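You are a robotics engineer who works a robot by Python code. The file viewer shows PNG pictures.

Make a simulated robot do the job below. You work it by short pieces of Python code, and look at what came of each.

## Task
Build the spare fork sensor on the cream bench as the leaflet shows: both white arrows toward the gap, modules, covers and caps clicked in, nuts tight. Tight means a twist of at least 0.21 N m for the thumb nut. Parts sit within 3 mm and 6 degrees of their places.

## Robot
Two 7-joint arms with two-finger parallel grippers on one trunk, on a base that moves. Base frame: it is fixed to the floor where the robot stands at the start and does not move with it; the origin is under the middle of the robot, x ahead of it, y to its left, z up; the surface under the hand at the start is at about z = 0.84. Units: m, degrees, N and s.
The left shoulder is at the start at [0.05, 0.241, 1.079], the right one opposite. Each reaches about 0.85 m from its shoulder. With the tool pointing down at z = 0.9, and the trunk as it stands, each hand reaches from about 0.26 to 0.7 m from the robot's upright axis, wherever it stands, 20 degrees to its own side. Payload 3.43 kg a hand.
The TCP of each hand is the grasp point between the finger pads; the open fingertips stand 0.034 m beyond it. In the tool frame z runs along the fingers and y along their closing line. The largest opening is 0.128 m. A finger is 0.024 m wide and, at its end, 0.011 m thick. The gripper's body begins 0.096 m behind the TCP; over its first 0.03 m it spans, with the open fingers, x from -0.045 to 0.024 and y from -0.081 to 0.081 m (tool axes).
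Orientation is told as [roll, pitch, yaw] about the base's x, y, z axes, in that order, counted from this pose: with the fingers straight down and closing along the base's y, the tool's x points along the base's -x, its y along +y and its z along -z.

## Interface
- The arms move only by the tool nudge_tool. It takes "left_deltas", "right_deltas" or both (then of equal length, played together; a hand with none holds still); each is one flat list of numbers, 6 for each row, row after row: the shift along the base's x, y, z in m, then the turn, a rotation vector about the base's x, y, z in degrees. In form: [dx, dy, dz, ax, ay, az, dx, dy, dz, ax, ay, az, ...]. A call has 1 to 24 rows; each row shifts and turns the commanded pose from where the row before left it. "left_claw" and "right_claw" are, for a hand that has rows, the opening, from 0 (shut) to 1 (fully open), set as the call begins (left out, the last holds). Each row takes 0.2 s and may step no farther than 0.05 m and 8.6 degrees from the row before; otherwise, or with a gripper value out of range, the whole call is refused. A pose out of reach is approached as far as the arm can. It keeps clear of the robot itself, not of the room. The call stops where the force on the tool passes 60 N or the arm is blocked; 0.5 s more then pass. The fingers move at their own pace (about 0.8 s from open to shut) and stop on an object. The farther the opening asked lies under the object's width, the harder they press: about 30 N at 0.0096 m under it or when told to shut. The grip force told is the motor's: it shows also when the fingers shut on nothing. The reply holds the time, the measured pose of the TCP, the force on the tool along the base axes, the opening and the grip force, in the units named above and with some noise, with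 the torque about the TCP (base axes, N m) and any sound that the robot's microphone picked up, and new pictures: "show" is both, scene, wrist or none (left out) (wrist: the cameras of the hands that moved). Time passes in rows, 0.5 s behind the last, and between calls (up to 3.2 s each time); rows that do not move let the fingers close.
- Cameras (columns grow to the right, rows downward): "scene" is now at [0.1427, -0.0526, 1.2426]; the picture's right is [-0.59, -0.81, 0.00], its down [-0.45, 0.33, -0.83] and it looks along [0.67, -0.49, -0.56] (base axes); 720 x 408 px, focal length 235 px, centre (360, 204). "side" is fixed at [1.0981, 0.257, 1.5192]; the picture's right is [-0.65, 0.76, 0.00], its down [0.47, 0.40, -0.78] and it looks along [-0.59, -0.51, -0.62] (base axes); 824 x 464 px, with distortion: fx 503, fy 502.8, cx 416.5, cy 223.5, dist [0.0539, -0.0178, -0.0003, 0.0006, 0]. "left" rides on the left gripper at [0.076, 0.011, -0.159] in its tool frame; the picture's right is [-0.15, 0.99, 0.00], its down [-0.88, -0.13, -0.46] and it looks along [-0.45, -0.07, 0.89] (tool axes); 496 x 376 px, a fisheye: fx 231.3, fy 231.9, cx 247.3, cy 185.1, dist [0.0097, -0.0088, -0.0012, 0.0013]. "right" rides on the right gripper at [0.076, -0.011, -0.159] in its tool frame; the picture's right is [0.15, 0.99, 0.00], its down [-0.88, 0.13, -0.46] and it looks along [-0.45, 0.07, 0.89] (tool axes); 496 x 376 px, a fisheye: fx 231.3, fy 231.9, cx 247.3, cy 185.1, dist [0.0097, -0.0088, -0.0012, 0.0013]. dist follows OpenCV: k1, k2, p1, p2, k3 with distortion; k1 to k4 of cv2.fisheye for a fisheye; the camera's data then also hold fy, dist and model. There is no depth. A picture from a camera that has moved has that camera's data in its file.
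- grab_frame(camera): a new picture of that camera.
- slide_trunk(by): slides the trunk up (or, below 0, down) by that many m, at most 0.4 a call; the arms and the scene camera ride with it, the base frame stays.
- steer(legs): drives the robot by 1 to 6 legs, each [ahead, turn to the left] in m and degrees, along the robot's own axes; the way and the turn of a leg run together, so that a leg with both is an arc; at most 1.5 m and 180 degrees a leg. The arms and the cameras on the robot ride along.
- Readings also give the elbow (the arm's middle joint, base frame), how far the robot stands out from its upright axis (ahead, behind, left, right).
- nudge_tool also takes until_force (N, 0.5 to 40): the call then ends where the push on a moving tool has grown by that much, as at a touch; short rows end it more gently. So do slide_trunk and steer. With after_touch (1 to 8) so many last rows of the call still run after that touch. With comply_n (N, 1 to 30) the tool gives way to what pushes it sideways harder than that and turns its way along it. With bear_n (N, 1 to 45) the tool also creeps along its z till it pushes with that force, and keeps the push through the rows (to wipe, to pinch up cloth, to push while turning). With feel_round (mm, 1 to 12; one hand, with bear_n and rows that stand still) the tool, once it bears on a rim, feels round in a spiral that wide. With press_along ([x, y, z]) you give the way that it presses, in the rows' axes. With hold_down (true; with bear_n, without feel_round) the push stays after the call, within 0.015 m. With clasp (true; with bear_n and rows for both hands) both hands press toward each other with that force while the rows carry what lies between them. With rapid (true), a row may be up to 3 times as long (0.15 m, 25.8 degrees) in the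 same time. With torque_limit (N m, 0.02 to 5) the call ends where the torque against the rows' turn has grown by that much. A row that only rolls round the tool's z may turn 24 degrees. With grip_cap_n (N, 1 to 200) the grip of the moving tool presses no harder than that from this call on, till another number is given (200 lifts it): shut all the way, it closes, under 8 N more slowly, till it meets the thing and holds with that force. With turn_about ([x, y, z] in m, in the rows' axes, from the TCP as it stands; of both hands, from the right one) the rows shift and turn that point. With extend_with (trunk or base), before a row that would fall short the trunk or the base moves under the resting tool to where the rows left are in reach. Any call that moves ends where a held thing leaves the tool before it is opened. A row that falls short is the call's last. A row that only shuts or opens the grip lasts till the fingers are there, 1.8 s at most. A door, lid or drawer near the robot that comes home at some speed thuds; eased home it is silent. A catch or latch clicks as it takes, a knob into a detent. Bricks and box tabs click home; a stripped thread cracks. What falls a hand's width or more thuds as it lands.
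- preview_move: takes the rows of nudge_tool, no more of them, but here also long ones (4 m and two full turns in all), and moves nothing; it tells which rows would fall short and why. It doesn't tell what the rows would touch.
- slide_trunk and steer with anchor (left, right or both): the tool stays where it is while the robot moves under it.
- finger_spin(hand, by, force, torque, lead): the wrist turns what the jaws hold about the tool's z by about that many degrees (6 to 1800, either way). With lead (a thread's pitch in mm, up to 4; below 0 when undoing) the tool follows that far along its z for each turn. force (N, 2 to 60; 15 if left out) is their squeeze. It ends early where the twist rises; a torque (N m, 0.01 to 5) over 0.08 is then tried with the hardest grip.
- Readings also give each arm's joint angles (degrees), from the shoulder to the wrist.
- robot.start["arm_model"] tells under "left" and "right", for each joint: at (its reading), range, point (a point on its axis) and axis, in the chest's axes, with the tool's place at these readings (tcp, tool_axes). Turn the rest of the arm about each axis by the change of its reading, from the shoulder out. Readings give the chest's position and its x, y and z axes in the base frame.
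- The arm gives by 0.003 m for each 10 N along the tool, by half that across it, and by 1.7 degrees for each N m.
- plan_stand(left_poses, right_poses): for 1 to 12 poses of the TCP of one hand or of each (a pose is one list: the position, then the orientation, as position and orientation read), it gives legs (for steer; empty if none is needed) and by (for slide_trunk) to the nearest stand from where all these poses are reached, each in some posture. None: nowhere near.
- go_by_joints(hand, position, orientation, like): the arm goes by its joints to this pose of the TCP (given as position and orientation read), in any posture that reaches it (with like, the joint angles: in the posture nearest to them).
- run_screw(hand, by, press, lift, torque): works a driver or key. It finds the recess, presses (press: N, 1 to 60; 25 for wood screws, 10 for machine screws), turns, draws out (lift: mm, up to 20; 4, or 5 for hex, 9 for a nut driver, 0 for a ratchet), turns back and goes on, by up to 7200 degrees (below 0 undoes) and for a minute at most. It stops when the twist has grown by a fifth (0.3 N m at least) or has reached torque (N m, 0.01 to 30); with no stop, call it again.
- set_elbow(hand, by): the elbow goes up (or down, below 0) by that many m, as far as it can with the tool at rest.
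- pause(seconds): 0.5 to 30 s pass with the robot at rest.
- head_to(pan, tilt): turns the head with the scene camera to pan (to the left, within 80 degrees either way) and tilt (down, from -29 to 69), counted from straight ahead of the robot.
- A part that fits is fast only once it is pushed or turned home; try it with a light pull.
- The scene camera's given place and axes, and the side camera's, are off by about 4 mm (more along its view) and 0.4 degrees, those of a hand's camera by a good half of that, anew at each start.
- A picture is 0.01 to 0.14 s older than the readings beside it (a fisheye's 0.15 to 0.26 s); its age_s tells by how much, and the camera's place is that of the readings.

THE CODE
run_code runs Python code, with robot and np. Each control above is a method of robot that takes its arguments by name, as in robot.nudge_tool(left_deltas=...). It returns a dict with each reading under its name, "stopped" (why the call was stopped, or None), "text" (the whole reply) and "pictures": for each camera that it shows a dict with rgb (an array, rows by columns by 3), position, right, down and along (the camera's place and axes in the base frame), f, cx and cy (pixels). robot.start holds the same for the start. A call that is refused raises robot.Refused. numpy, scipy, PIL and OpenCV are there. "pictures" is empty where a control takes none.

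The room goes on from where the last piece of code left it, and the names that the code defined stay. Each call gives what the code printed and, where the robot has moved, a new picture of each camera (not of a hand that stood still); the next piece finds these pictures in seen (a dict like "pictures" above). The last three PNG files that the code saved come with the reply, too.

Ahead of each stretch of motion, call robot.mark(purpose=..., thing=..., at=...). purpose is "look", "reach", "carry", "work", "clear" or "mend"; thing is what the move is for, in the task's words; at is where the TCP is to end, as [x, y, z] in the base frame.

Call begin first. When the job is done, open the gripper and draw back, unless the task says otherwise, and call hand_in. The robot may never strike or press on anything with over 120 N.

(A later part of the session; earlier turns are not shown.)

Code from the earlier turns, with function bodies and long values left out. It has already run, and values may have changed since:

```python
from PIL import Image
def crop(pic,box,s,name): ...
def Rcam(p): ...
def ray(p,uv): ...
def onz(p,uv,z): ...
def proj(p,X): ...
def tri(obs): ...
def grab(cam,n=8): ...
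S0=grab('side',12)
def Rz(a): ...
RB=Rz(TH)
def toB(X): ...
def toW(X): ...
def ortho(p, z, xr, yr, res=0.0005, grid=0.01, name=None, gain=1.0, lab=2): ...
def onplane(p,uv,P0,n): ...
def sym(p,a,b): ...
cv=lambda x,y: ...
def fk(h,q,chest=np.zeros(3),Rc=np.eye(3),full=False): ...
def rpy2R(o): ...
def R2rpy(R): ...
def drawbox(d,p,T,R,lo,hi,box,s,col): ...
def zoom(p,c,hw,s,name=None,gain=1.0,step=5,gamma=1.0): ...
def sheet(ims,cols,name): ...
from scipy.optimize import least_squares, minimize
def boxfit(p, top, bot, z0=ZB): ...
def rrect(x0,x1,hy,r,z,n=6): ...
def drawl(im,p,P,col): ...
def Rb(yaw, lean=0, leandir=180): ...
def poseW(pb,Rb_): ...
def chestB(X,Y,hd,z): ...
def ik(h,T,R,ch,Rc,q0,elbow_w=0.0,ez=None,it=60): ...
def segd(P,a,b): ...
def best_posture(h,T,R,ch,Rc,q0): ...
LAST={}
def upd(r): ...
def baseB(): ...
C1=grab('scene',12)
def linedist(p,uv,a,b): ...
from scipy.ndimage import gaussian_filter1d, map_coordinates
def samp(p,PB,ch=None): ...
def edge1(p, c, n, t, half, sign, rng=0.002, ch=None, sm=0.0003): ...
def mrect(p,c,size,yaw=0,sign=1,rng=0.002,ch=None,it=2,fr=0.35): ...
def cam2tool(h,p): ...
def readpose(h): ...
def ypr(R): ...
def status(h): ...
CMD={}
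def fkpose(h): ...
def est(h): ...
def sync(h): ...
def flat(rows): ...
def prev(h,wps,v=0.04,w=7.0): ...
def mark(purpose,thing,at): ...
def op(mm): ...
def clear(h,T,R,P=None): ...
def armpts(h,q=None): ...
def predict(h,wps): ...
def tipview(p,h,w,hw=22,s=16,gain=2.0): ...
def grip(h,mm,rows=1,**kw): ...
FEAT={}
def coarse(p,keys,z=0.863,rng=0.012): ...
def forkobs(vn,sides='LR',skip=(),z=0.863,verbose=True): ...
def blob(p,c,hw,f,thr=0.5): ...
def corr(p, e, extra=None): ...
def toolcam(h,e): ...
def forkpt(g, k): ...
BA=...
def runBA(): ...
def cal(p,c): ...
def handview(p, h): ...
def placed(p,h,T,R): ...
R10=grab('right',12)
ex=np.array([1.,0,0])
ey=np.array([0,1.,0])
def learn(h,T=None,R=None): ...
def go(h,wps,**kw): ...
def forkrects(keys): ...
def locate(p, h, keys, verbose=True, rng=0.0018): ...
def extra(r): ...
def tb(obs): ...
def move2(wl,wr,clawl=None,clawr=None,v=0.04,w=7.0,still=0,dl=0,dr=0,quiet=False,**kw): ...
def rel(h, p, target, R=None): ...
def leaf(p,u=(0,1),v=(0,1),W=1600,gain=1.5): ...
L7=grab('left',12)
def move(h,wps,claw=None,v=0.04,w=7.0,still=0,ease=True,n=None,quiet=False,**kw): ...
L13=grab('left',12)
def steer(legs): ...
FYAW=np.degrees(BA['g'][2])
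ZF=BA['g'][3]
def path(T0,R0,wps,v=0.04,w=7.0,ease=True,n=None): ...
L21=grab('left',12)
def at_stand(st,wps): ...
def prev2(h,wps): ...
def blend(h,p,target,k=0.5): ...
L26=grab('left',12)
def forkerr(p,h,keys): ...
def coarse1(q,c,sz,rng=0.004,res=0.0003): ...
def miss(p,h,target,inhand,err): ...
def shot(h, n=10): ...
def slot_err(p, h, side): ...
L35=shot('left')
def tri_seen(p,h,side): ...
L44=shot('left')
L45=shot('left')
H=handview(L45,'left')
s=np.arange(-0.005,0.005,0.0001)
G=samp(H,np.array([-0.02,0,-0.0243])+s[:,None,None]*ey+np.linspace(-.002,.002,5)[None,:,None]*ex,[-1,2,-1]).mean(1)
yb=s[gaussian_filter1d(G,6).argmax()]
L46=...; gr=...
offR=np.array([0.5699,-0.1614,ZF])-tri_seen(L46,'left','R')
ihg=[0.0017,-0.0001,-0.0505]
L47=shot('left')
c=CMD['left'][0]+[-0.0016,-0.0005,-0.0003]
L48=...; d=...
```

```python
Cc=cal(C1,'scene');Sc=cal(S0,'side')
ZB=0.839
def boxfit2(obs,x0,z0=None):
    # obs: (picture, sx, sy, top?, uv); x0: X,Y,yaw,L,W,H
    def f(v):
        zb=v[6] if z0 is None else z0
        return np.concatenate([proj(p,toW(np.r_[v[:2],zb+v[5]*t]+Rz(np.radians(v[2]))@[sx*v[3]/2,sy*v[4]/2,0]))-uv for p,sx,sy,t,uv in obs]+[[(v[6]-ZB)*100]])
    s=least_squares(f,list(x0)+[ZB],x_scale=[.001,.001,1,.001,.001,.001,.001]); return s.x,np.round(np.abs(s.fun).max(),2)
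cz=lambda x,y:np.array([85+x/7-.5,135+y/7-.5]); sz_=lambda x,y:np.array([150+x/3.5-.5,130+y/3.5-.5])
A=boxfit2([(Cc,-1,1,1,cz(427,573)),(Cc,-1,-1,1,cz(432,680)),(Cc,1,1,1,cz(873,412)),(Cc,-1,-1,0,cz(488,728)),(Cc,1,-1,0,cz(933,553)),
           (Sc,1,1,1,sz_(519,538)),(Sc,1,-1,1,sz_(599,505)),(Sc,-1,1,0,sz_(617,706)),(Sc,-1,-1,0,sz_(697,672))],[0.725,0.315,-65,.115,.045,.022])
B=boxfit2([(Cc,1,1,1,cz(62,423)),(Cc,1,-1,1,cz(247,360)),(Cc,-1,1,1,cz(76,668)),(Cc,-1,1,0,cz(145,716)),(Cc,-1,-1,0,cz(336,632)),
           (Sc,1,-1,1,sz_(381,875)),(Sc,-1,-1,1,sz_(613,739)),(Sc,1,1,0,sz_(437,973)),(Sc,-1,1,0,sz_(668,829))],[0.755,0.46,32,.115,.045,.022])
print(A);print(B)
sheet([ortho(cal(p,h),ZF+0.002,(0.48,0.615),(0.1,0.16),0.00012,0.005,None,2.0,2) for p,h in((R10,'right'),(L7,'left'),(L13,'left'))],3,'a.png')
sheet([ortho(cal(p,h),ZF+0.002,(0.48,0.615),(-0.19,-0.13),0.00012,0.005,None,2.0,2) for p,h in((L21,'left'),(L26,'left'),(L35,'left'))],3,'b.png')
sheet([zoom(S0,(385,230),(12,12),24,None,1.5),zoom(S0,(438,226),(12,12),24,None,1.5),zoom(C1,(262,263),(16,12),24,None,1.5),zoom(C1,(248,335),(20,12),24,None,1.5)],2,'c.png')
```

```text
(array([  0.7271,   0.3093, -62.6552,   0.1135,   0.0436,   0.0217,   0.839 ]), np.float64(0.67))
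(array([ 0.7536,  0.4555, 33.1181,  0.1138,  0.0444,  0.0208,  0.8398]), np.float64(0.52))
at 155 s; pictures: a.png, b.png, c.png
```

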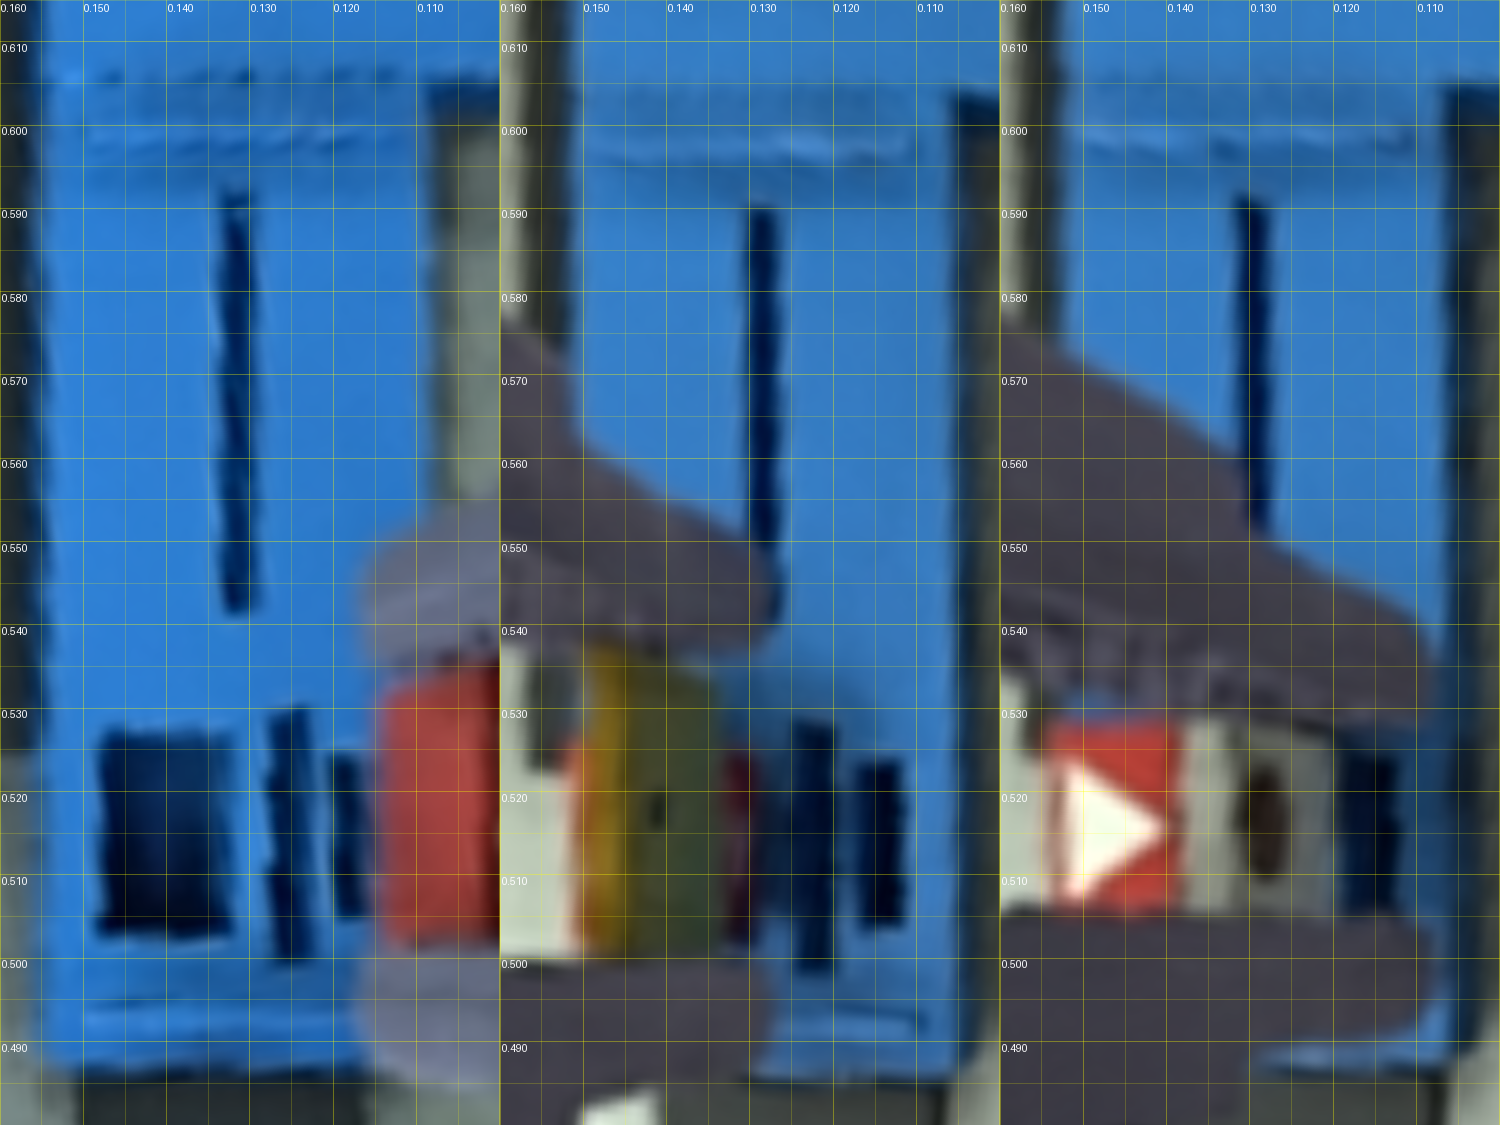

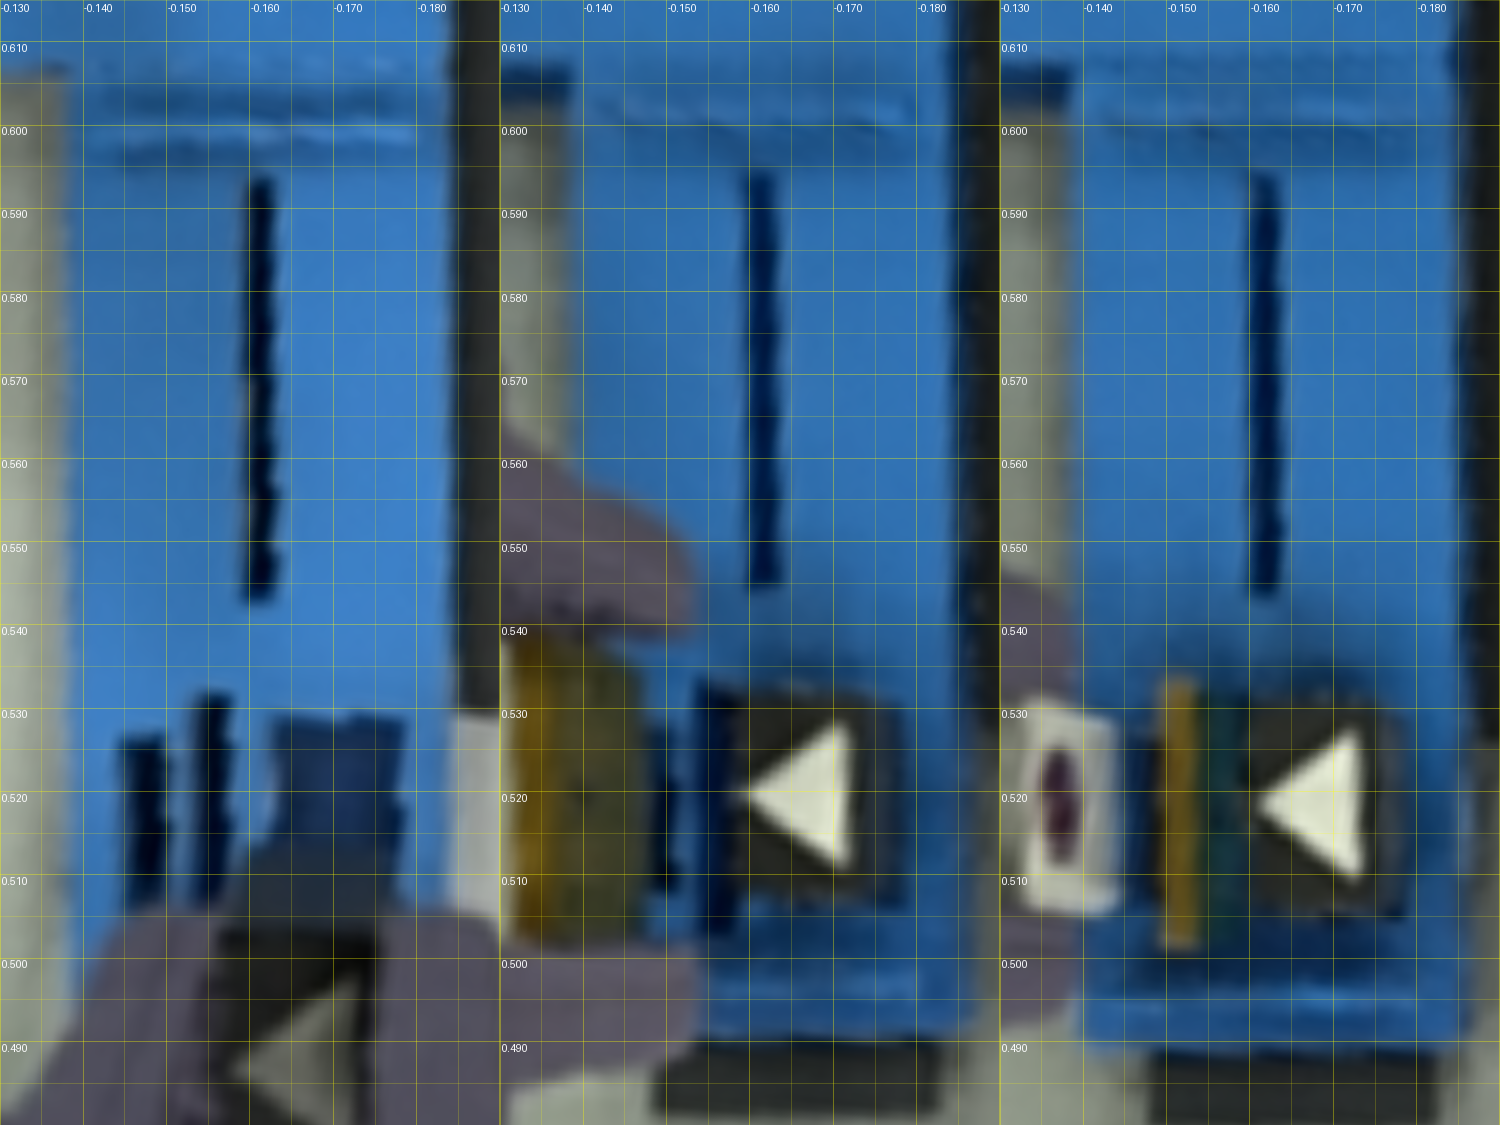

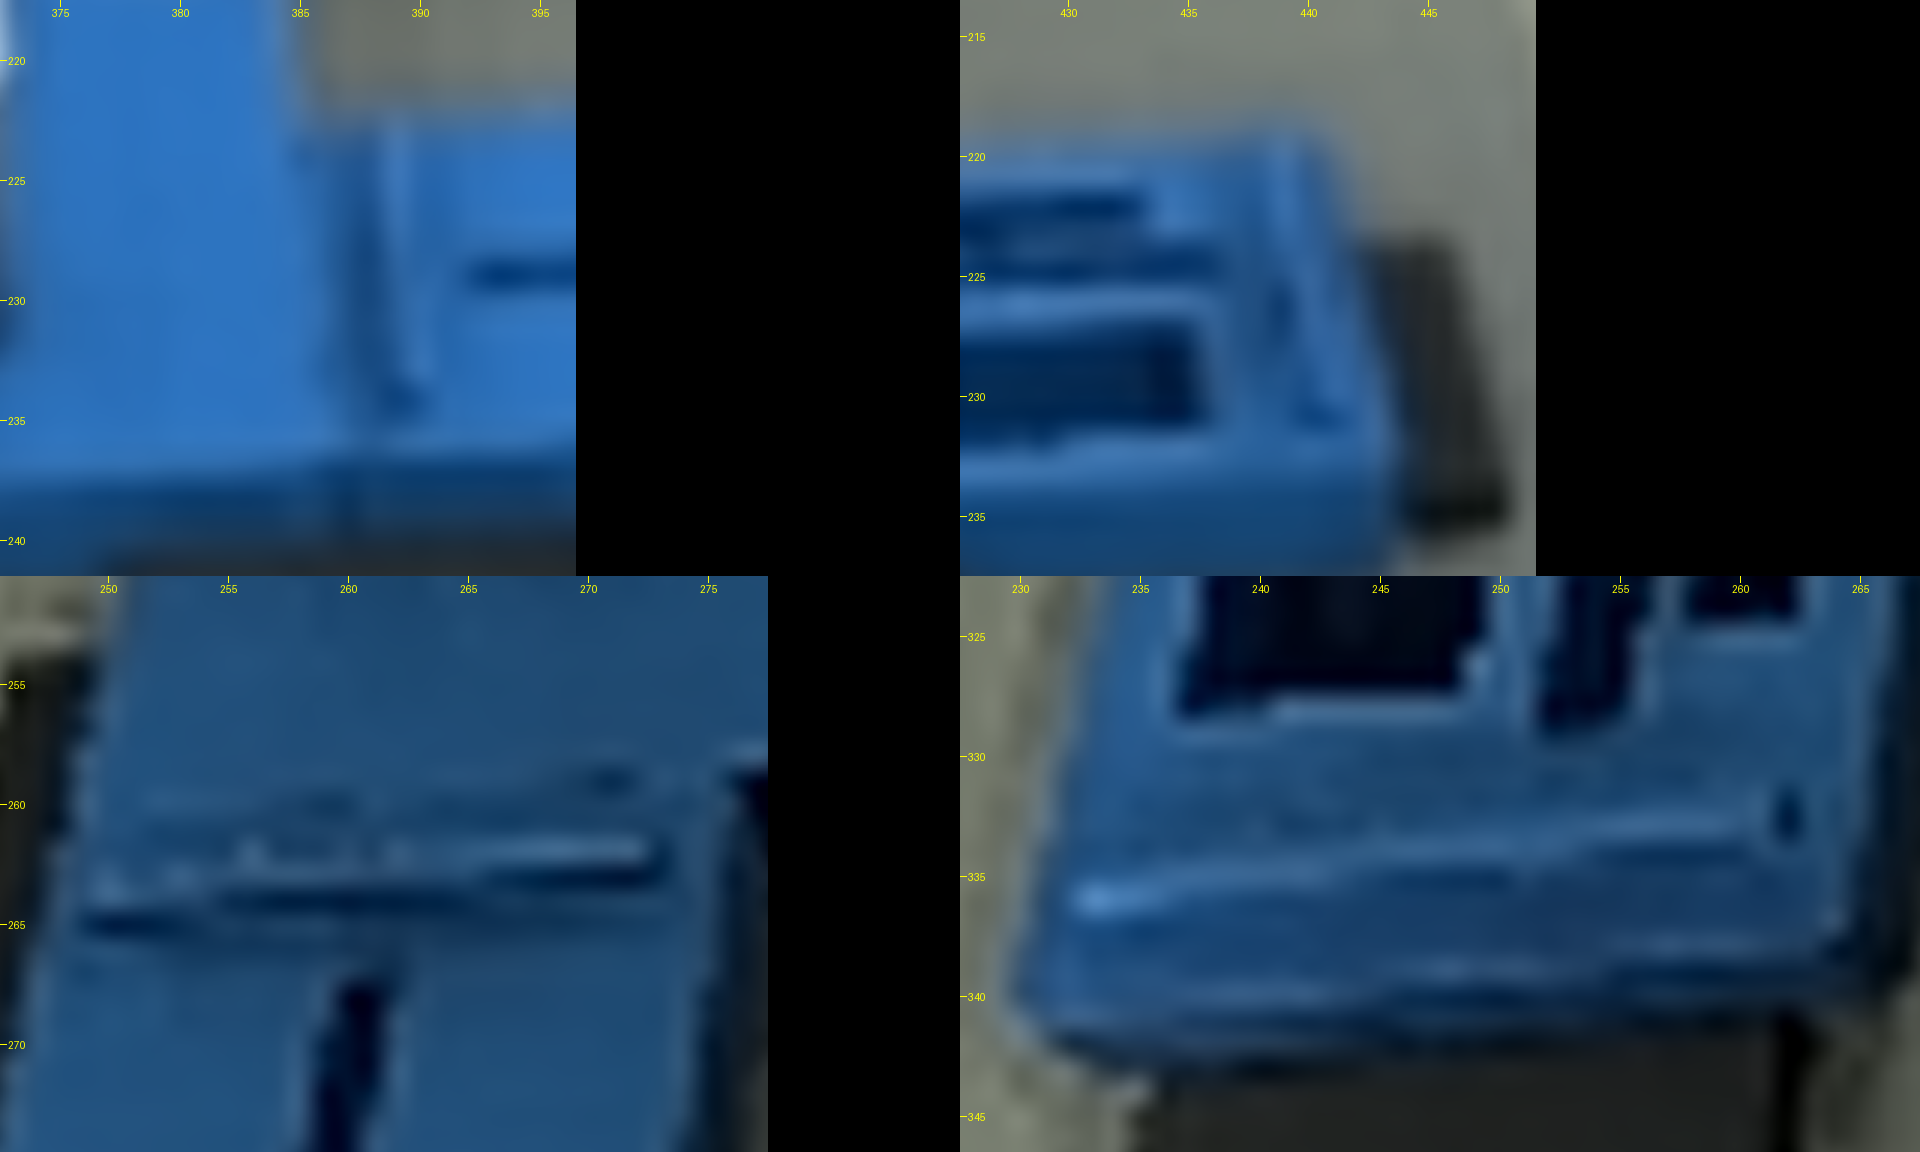

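```python
mark('clear','green board',gr+[0,0,0.09])
c=CMD['left'][0].copy()
r=move('left',[(c+[0,0,-0.0003],None)],claw=op(18),still=2,quiet=True)
r=move('left',[(c+[0,0,0.032],None)],v=0.02,ease=False,quiet=True)
mark('reach','arm cover',[0.7271,0.3093,0.8805])
wp=[(c+[0.005,0.04,0.068],Rb(8)),([0.60,0.12,0.98],Rb(62)),([0.70,0.28,0.955],Rb(110)),([0.7271,0.3093,0.925],Rb(117.3))]
r=move('left',wp,v=0.048,w=8.3,still=2,claw=op(62))
L49=shot('left')
def ortho_rot(p,c,yaw,hx,hy,res=0.0001,grid=0.005,gain=2.0,lab=2):
    # ortho picture in axes turned by yaw about c (labels are local)
    q=dict(p); Rr=RB@Rz(np.radians(-yaw))@RB.T
    q['position']=Rr@(p['position']-toW([c[0],c[1],0]))
    for k in('right','down','along'): q[k]=Rr@p[k]
    return ortho(q,c[2],(-hx,hx),(-hy,hy),res,grid,None,gain,lab)
ortho_rot(cal(L49,'left'),[0.7271,0.3093,0.8605],117.3,0.07,0.04,0.00012).save('a.png')
print(mrect(cal(L49,'left'),[0.7271,0.3093,0.8605],(0.114,0.0445),117.3,ch=[1,0,-1],rng=0.003,fr=0.15))
```

```text
cmd [727.1 309.3 925. ] [  0.    0.  117.3] rows 18
left read [726.7 311.3 925.3] [  0.1   0.1 117.2] cam [727.2 309.7 924.1] [  0.16   0.03 117.33] w 62.0 grip 0.0 F [ 0.3 -0.6  0. ] M [0.04 0.03 0.02] q [98.6, 61.2, -113.4, 91.5, -86.0, 74.1, -24.1] elb [0.488 0.478 1.243]
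(array([0.727 , 0.3072, 0.8605]), array([0.1149, 0.0457]), np.float64(17.519600035321965))
at 161 s; pictures: scene, left, side, a.png
```

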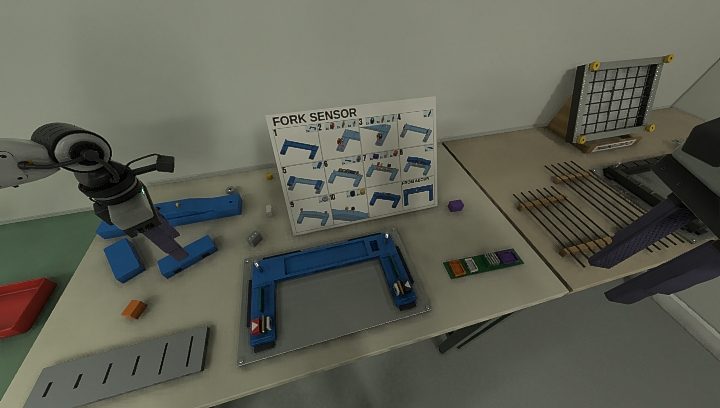

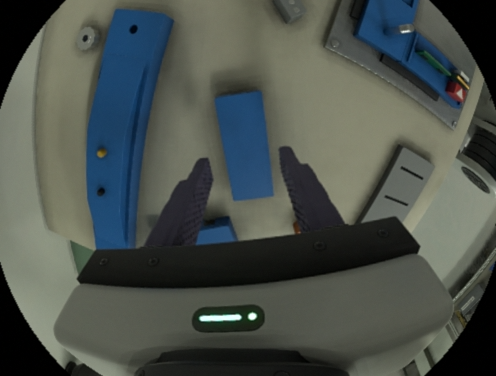

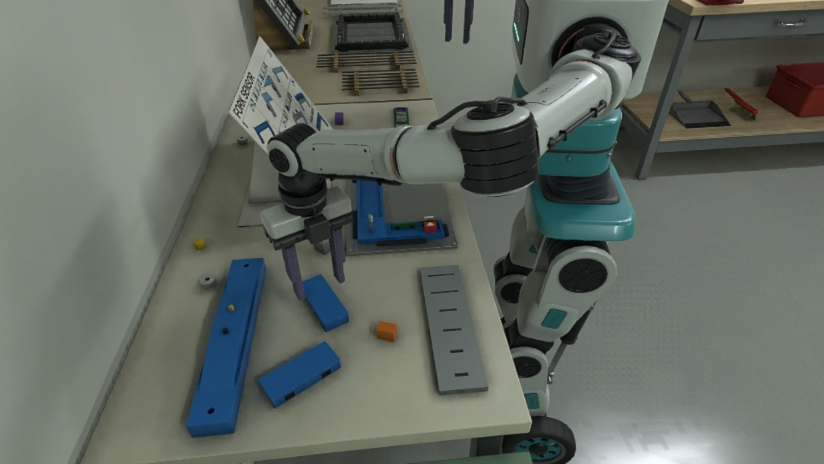

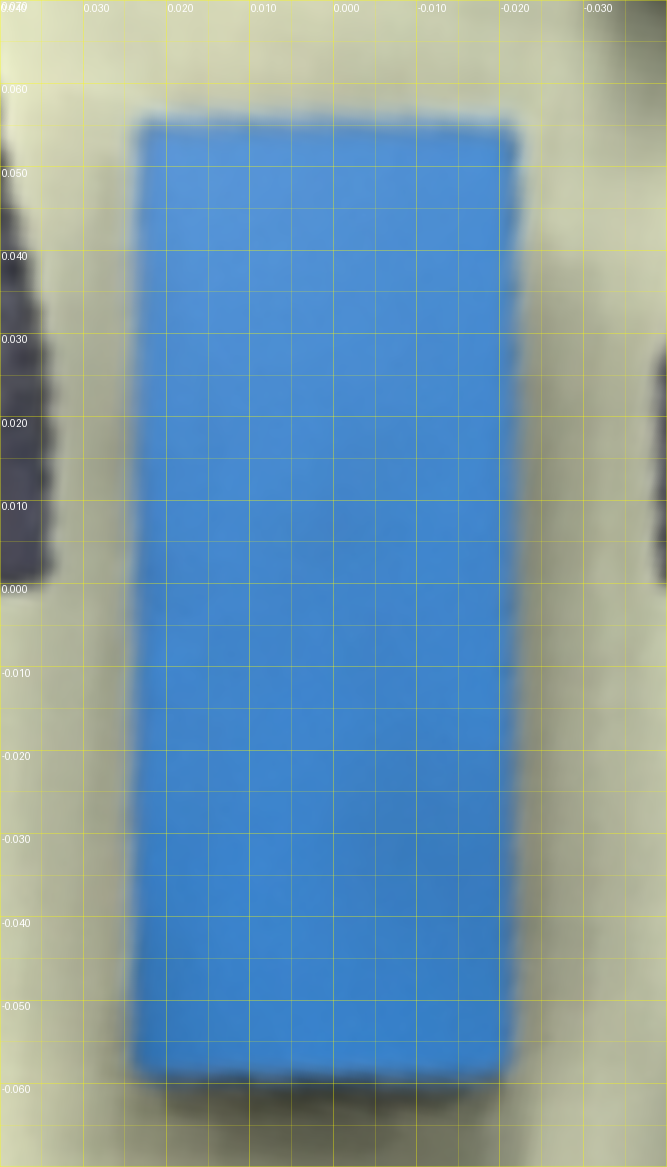

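```python
status('left'); print(CMD['left'][0], ypr(CMD['left'][1]))
p=shot('left'); L50=p
Image.fromarray(p['rgb']).resize((992,752),Image.BICUBIC).save('a.png')
s=grab('scene',6); Image.fromarray(s['rgb']).resize((1440,816),Image.BICUBIC).save('b.png')
s2=grab('side',6); Image.fromarray(s2['rgb']).resize((1648,928),Image.BICUBIC).save('c.png')
```

```text
left read [726.7 311.3 925.3] [  0.1   0.1 117.2] cam [727.2 309.7 924.1] [  0.16   0.03 117.33] w 62.0 grip 0.0 F [ 0.3 -0.6  0. ] M [0.04 0.03 0.02] q [98.6, 61.2, -113.4, 91.5, -86.0, 74.1, -24.1] elb [0.488 0.478 1.243]
[0.7271 0.3093 0.925 ] [  0.    0.  117.3]
at 161 s; pictures: a.png, b.png, c.png
```

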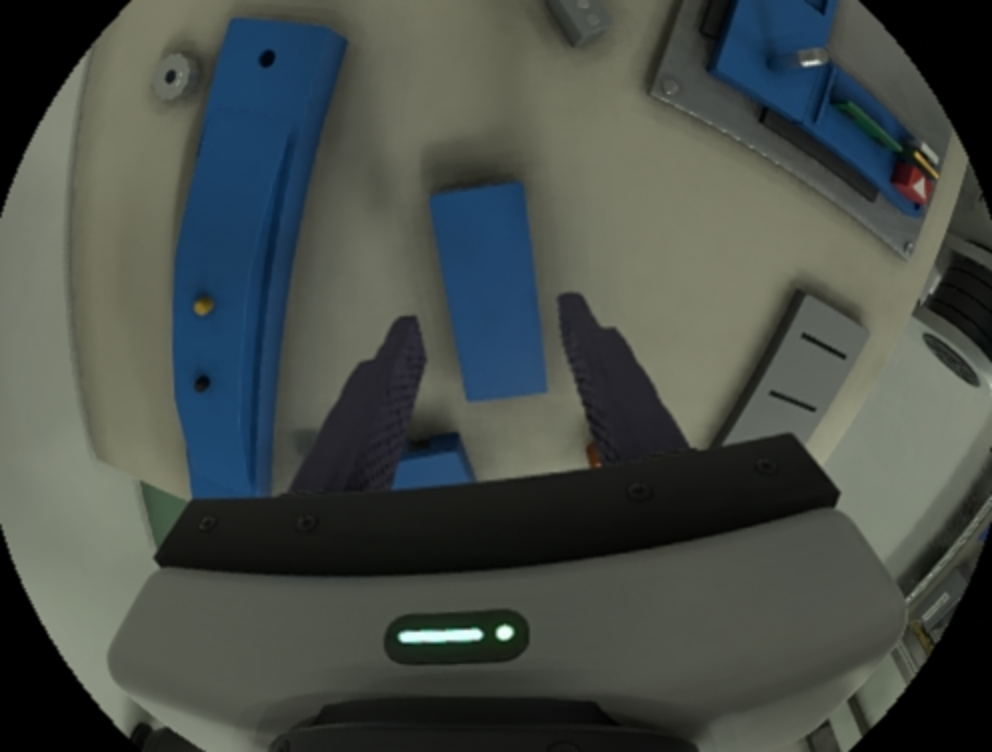

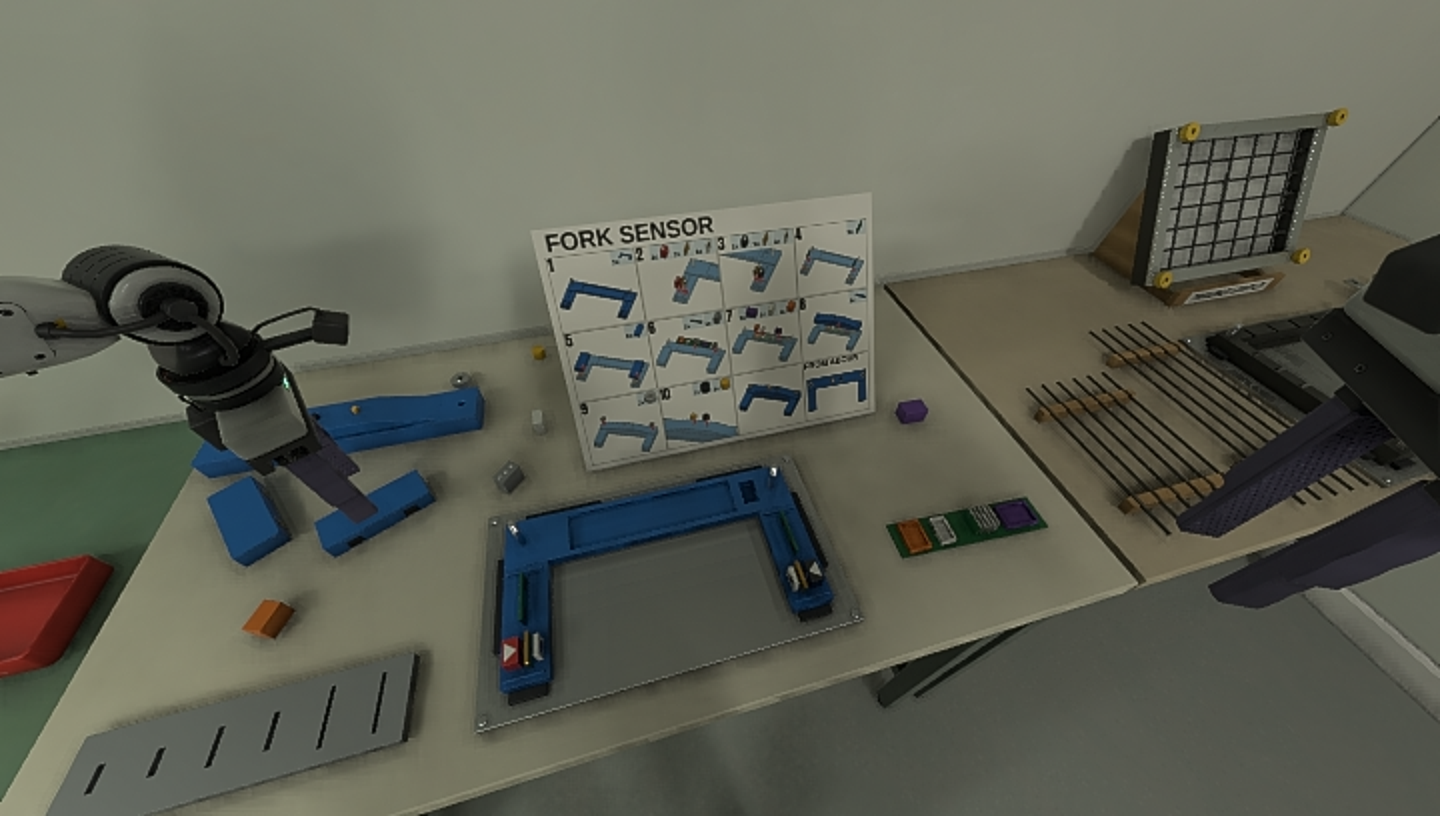

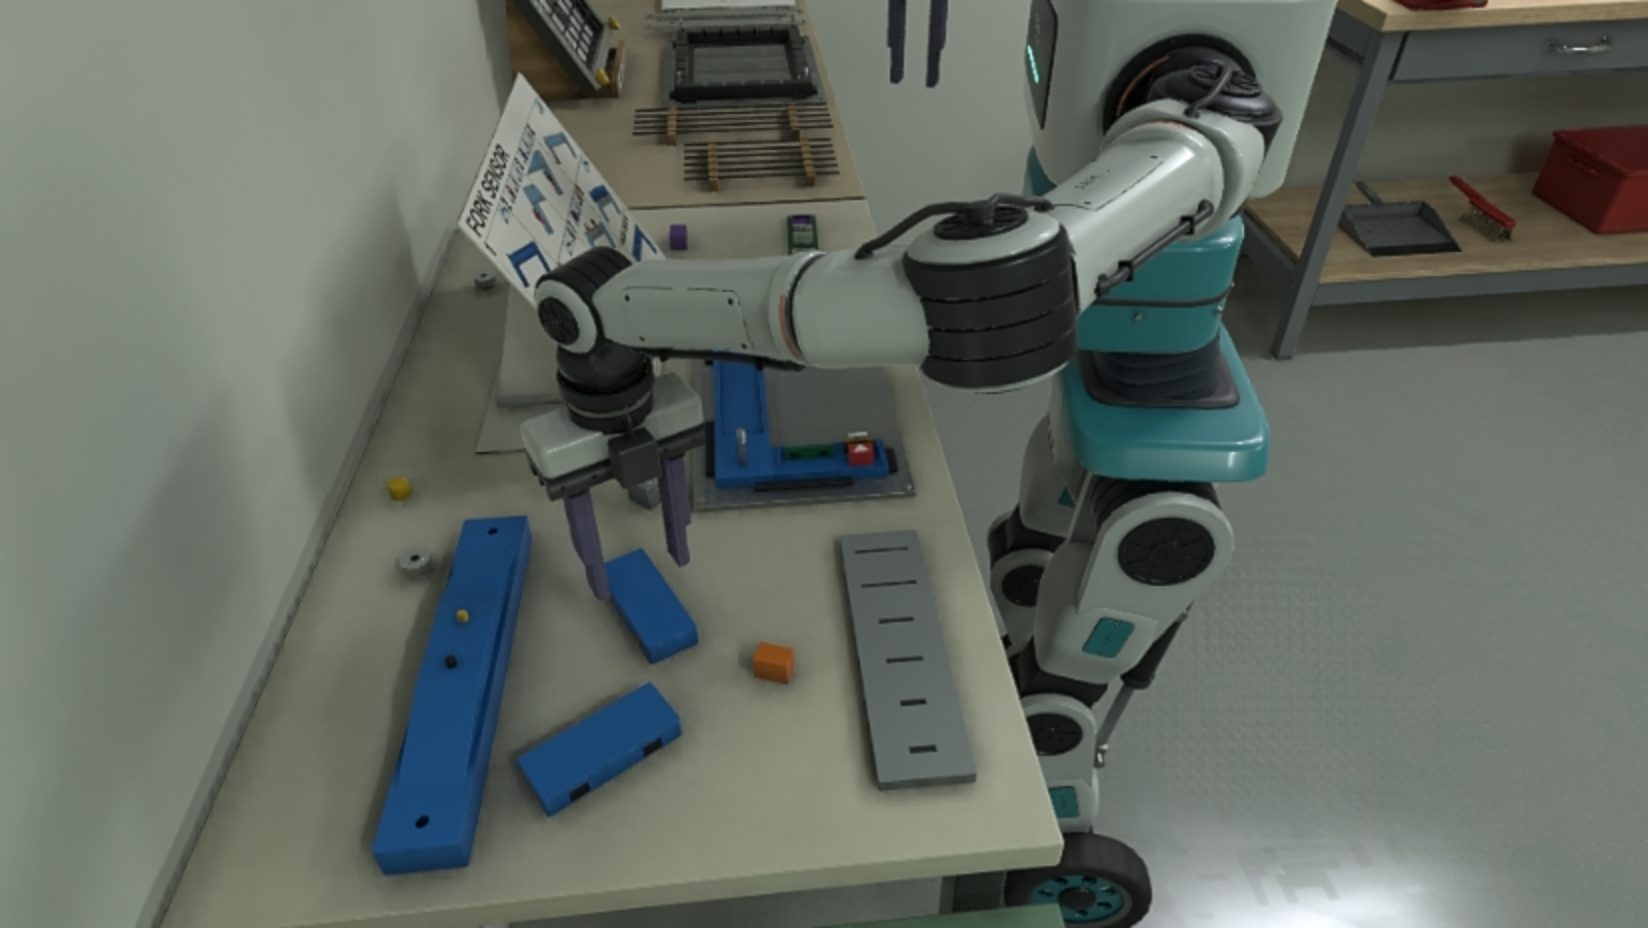

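```python
mark('reach','arm cover',[0.727,0.3072,0.8805])
r=move('left',[([0.7271,0.3066,0.905],Rb(117.0)),([0.7271,0.3066,0.8805],None)],v=0.025,claw=op(60))
r=grip('left',30)
p=shot('left'); L51=p
Image.fromarray(p['rgb']).resize((992,752),Image.BICUBIC).save('a.png')
hv=handview(p,'left')
ortho(hv,0.860-0.8805,(-0.07,0.07),(-0.04,0.04),0.00015,0.005,'b.png',1.8,2)
```

```text
cmd [727.1 306.6 880.5] [  0.   0. 117.] rows 3
left read [723.3 307.4 880.2] [  0.1   0.  116.7] cam [725.1 307.5 880.9] [  0.15  -0.03 116.73] w 60.4 grip 0.2 F [-0.8  0.5  0.3] M [ 0.02 -0.02  0.  ] q [93.1, 59.5, -114.2, 89.7, -88.0, 68.5, -24.1] elb [0.496 0.47  1.226]
left read [723.3 307.4 880.3] [  0.1   0.  116.7] cam [725.  307.4 881. ] [  0.14  -0.   116.72] w 45.3 grip 30.1 F [0.1 0.1 0.1] M [0.01 0.03 0.  ] q [93.2, 59.5, -114.2, 89.7, -88.0, 68.5, -24.1] elb [0.496 0.47  1.226]
at 163 s; pictures: scene, left, side, a.png, b.png
```

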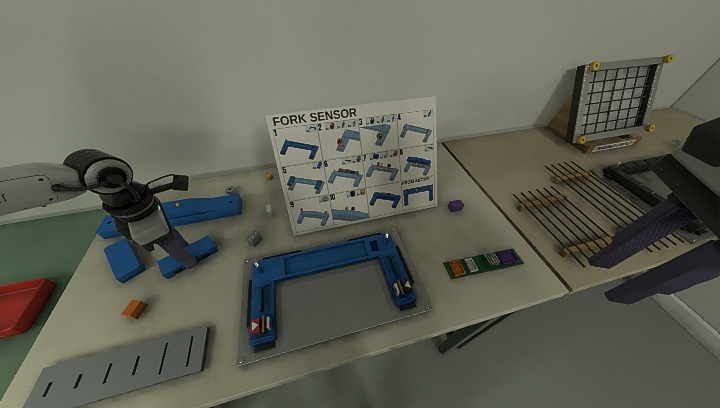

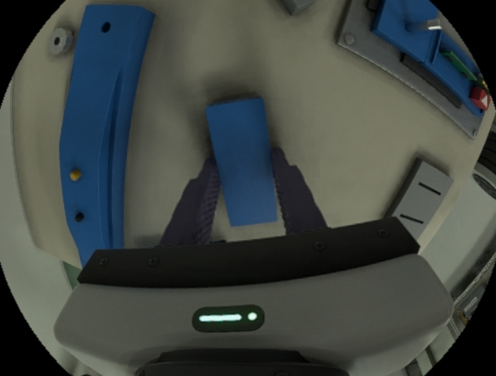

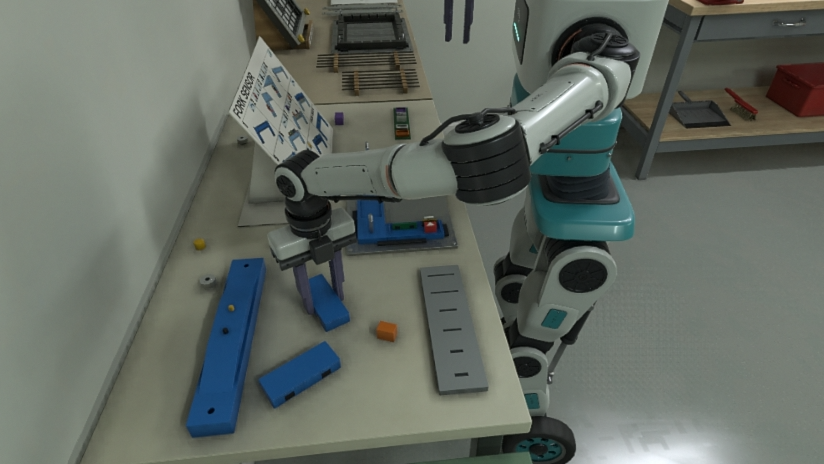

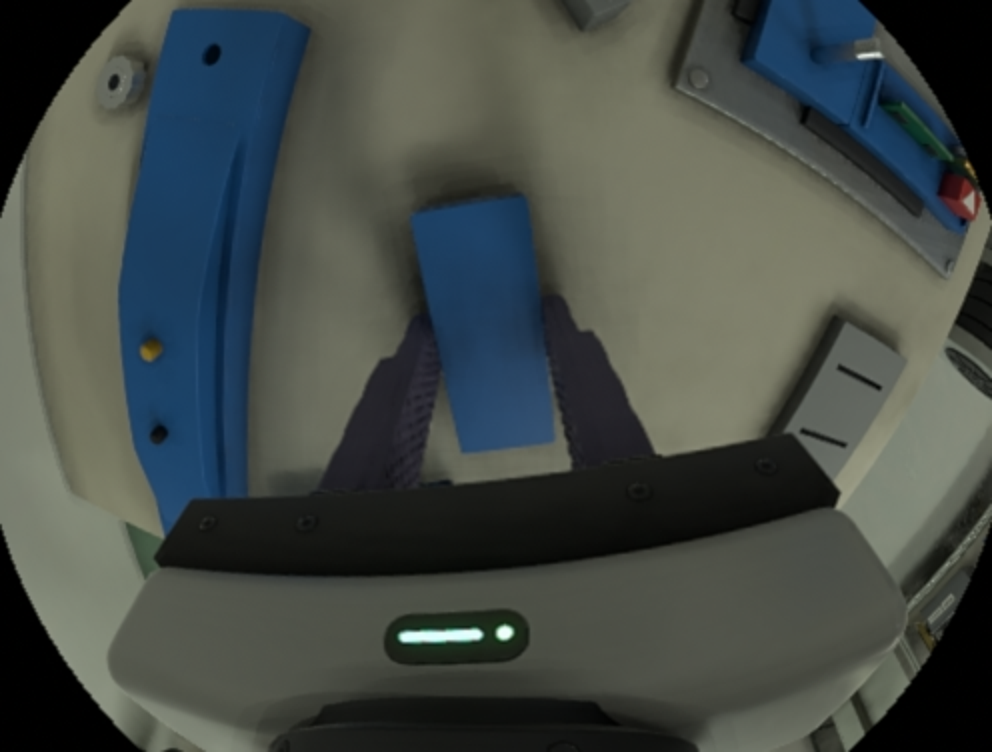

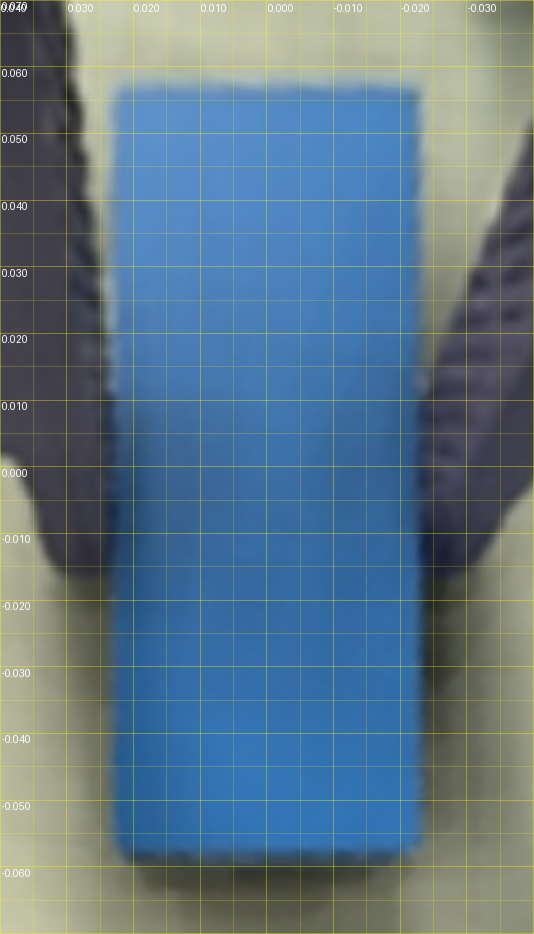

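```python
print(FEAT.keys(), {k:v for k,v in FEAT.items()}, BA['g'])
zt=0.860-0.8805
for dz in(-0.001,0,0.001):
    c,s,q=mrect(hv,[0,0,zt+dz],[0.115,0.046],0,1,0.002,ch=[1,0,-0.3],it=3,fr=0.3); print((c*1e3).round(2),(s*1e3).round(2),q)
X_=np.array([1.,0,0]);Y_=np.array([0,1.,0])
for x in(-0.048,-0.03,0.03,0.048):
    a=edge1(hv,np.array([x,0.023,zt]),Y_,X_,0.006,1,0.002,[1,0,-.3])[0]; b=edge1(hv,np.array([x,-0.023,zt]),-Y_,X_,0.006,1,0.002,[1,0,-.3])[0]
    print(x,round((a-b)/2*1e3,2),round((0.046+a+b)*1e3,2))
def fp(x,y,z): return np.r_[BA['g'][:2],0]+Rz(np.radians(FYAW))@[x,y,0]+[0,0,z]
cR=fp(0.0307,-0.146,0); cL=fp(0.0307,0.146,0); print(cR,cL)
wps=[([0.722,0.303,0.93],Rb(120)),([0.62,0.19,0.975],Rb(150)),([0.555,-0.06,0.97],Rb(180.45)),([cR[0],cR[1],0.945],None),([cR[0],cR[1],0.9215],None)]
prev('left',wps)
predict('left',[(a,b if b is not None else Rb(180.45)) for a,b in wps])
```

```text
dict_keys(['pkL', 'pkR', 'brL', 'brR', 'leL', 'leR', 'grL', 'grR', 'gy']) {'pkL': ((0.5145, 0.142), (0.025, 0.016)), 'pkR': ((0.5145, -0.167), (0.025, 0.016)), 'brL': ((0.5145, 0.12719999999999998), (0.031, 0.0048)), 'brR': ((0.5145, -0.1522), (0.031, 0.0048)), 'leL': ((0.5145, 0.11920000000000001), (0.021, 0.0058)), 'leR': ((0.5145, -0.14420000000000002), (0.021, 0.0058)), 'grL': ((0.5665, 0.13319999999999999), (0.051, 0.004)), 'grR': ((0.5665, -0.1582), (0.051, 0.004)), 'gy': ((0.6345, -0.1323), (0.031, 0.019))} [ 0.5162 -0.0163  0.0078  0.8603  0.155   0.14    0.1319  0.052   0.146   0.1198 -0.1201]
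[ -0.25  -0.37 -21.5 ] [116.14  46.18] 6.958331163429401
[ -0.67  -0.29 -20.5 ] [115.49  45.92] 7.030512101133564
[ -1.09  -0.21 -19.5 ] [114.85  45.66] 7.109164595700494
-0.048 -0.12 46.1
-0.03 -0.67 47.09
0.03 -0.17 45.75
0.048 -0.01 45.98
[ 0.548 -0.162  0.   ] [0.5458 0.13   0.    ]
every row is in reach
[0.722 0.303 0.93 ] [  99.   61. -113.   93.  -87.   75.  -19.] 0.0 [0.489 0.477 1.243] {'body': (233, 246), 'motor': (259, 299), 'cam': 182, 'wrist': 276, 'forearm': 295}
[0.62  0.19  0.975] [ 105.   57. -111.  119.  -87.   79.   40.] 0.0 [0.502 0.461 1.266] {'body': (223, 364), 'motor': (245, 408), 'cam': 191, 'wrist': 274, 'forearm': 308}
[ 0.555 -0.06   0.97 ] [ 101.   10. -104.  103.  -82.   76.  101.] 0.0 [0.587 0.23  1.278] {'body': (241, 458), 'motor': (262, 483), 'cam': 214, 'wrist': 295, 'forearm': 332}
[ 0.548 -0.162  0.945] [  93.   -8. -101.   81.  -85.   79.   99.] 0.0 [0.57  0.132 1.238] {'body': (235, 465), 'motor': (256, 490), 'cam': 207, 'wrist': 288, 'forearm': 326}
[ 0.548 -0.162  0.922] [  91.   -9. -103.   80.  -87.   77.   99.] 0.0 [0.569 0.13  1.225] {'body': (223, 465), 'motor': (244, 490), 'cam': 195, 'wrist': 276, 'forearm': 314}
at 163 s; pictures: scene, side
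```

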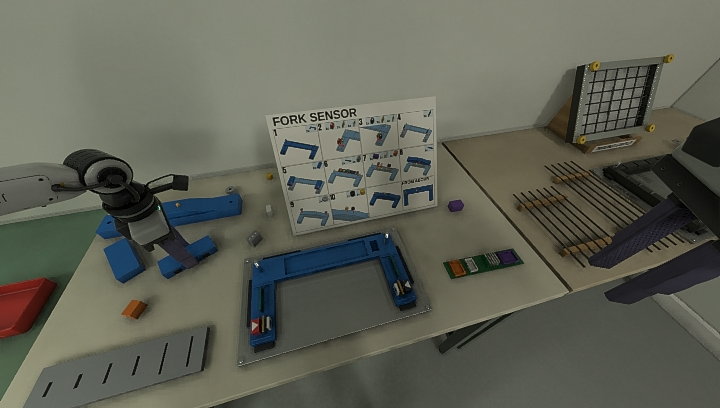

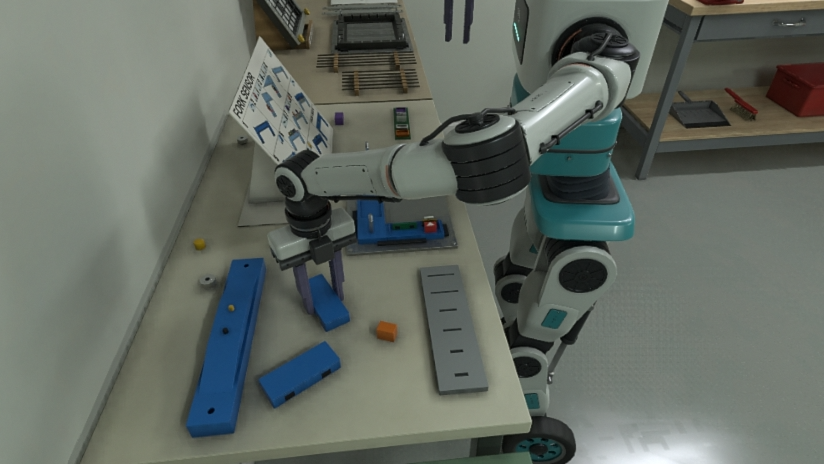

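```python
inh=np.array([-0.0003,-0.0003,-0.0215])
mark('carry','arm cover',[cR[0],cR[1],0.9013])
wps=[([0.7265,0.306,0.90],None),([0.715,0.297,0.94],Rb(121)),([0.62,0.19,0.975],Rb(150)),([0.555,-0.06,0.97],Rb(180.45)),([cR[0]-0.0003,cR[1]-0.0003,0.945],None),([cR[0]-0.0003,cR[1]-0.0003,0.923],None)]
r=move('left',wps,v=0.04,still=2)
p=shot('left'); L52=p
Image.fromarray(p['rgb']).resize((992,752),Image.BICUBIC).save('a.png')
q=cal(p,'left')
ortho(q,ZF,(0.47,0.69),(-0.22,-0.08),0.0002,0.005,'b.png',1.8,2)
```

```text
cmd [ 547.7 -162.3  923. ] [   0.      0.   -179.55] rows 19
left read [ 546.1 -164.9  922.2] [   0.1   -0.2 -179.8] cam [ 546.4 -162.2  923. ] [   0.11   -0.11 -179.82] w 45.3 grip 30.3 F [ 0.4 -0.1 -0.6] M [-0.03 -0.01  0.02] q [92.6, -9.1, -105.6, 80.5, -84.6, 74.5, 98.4] elb [0.569 0.127 1.236]
at 167 s; pictures: scene, left, side, a.png, b.png
```

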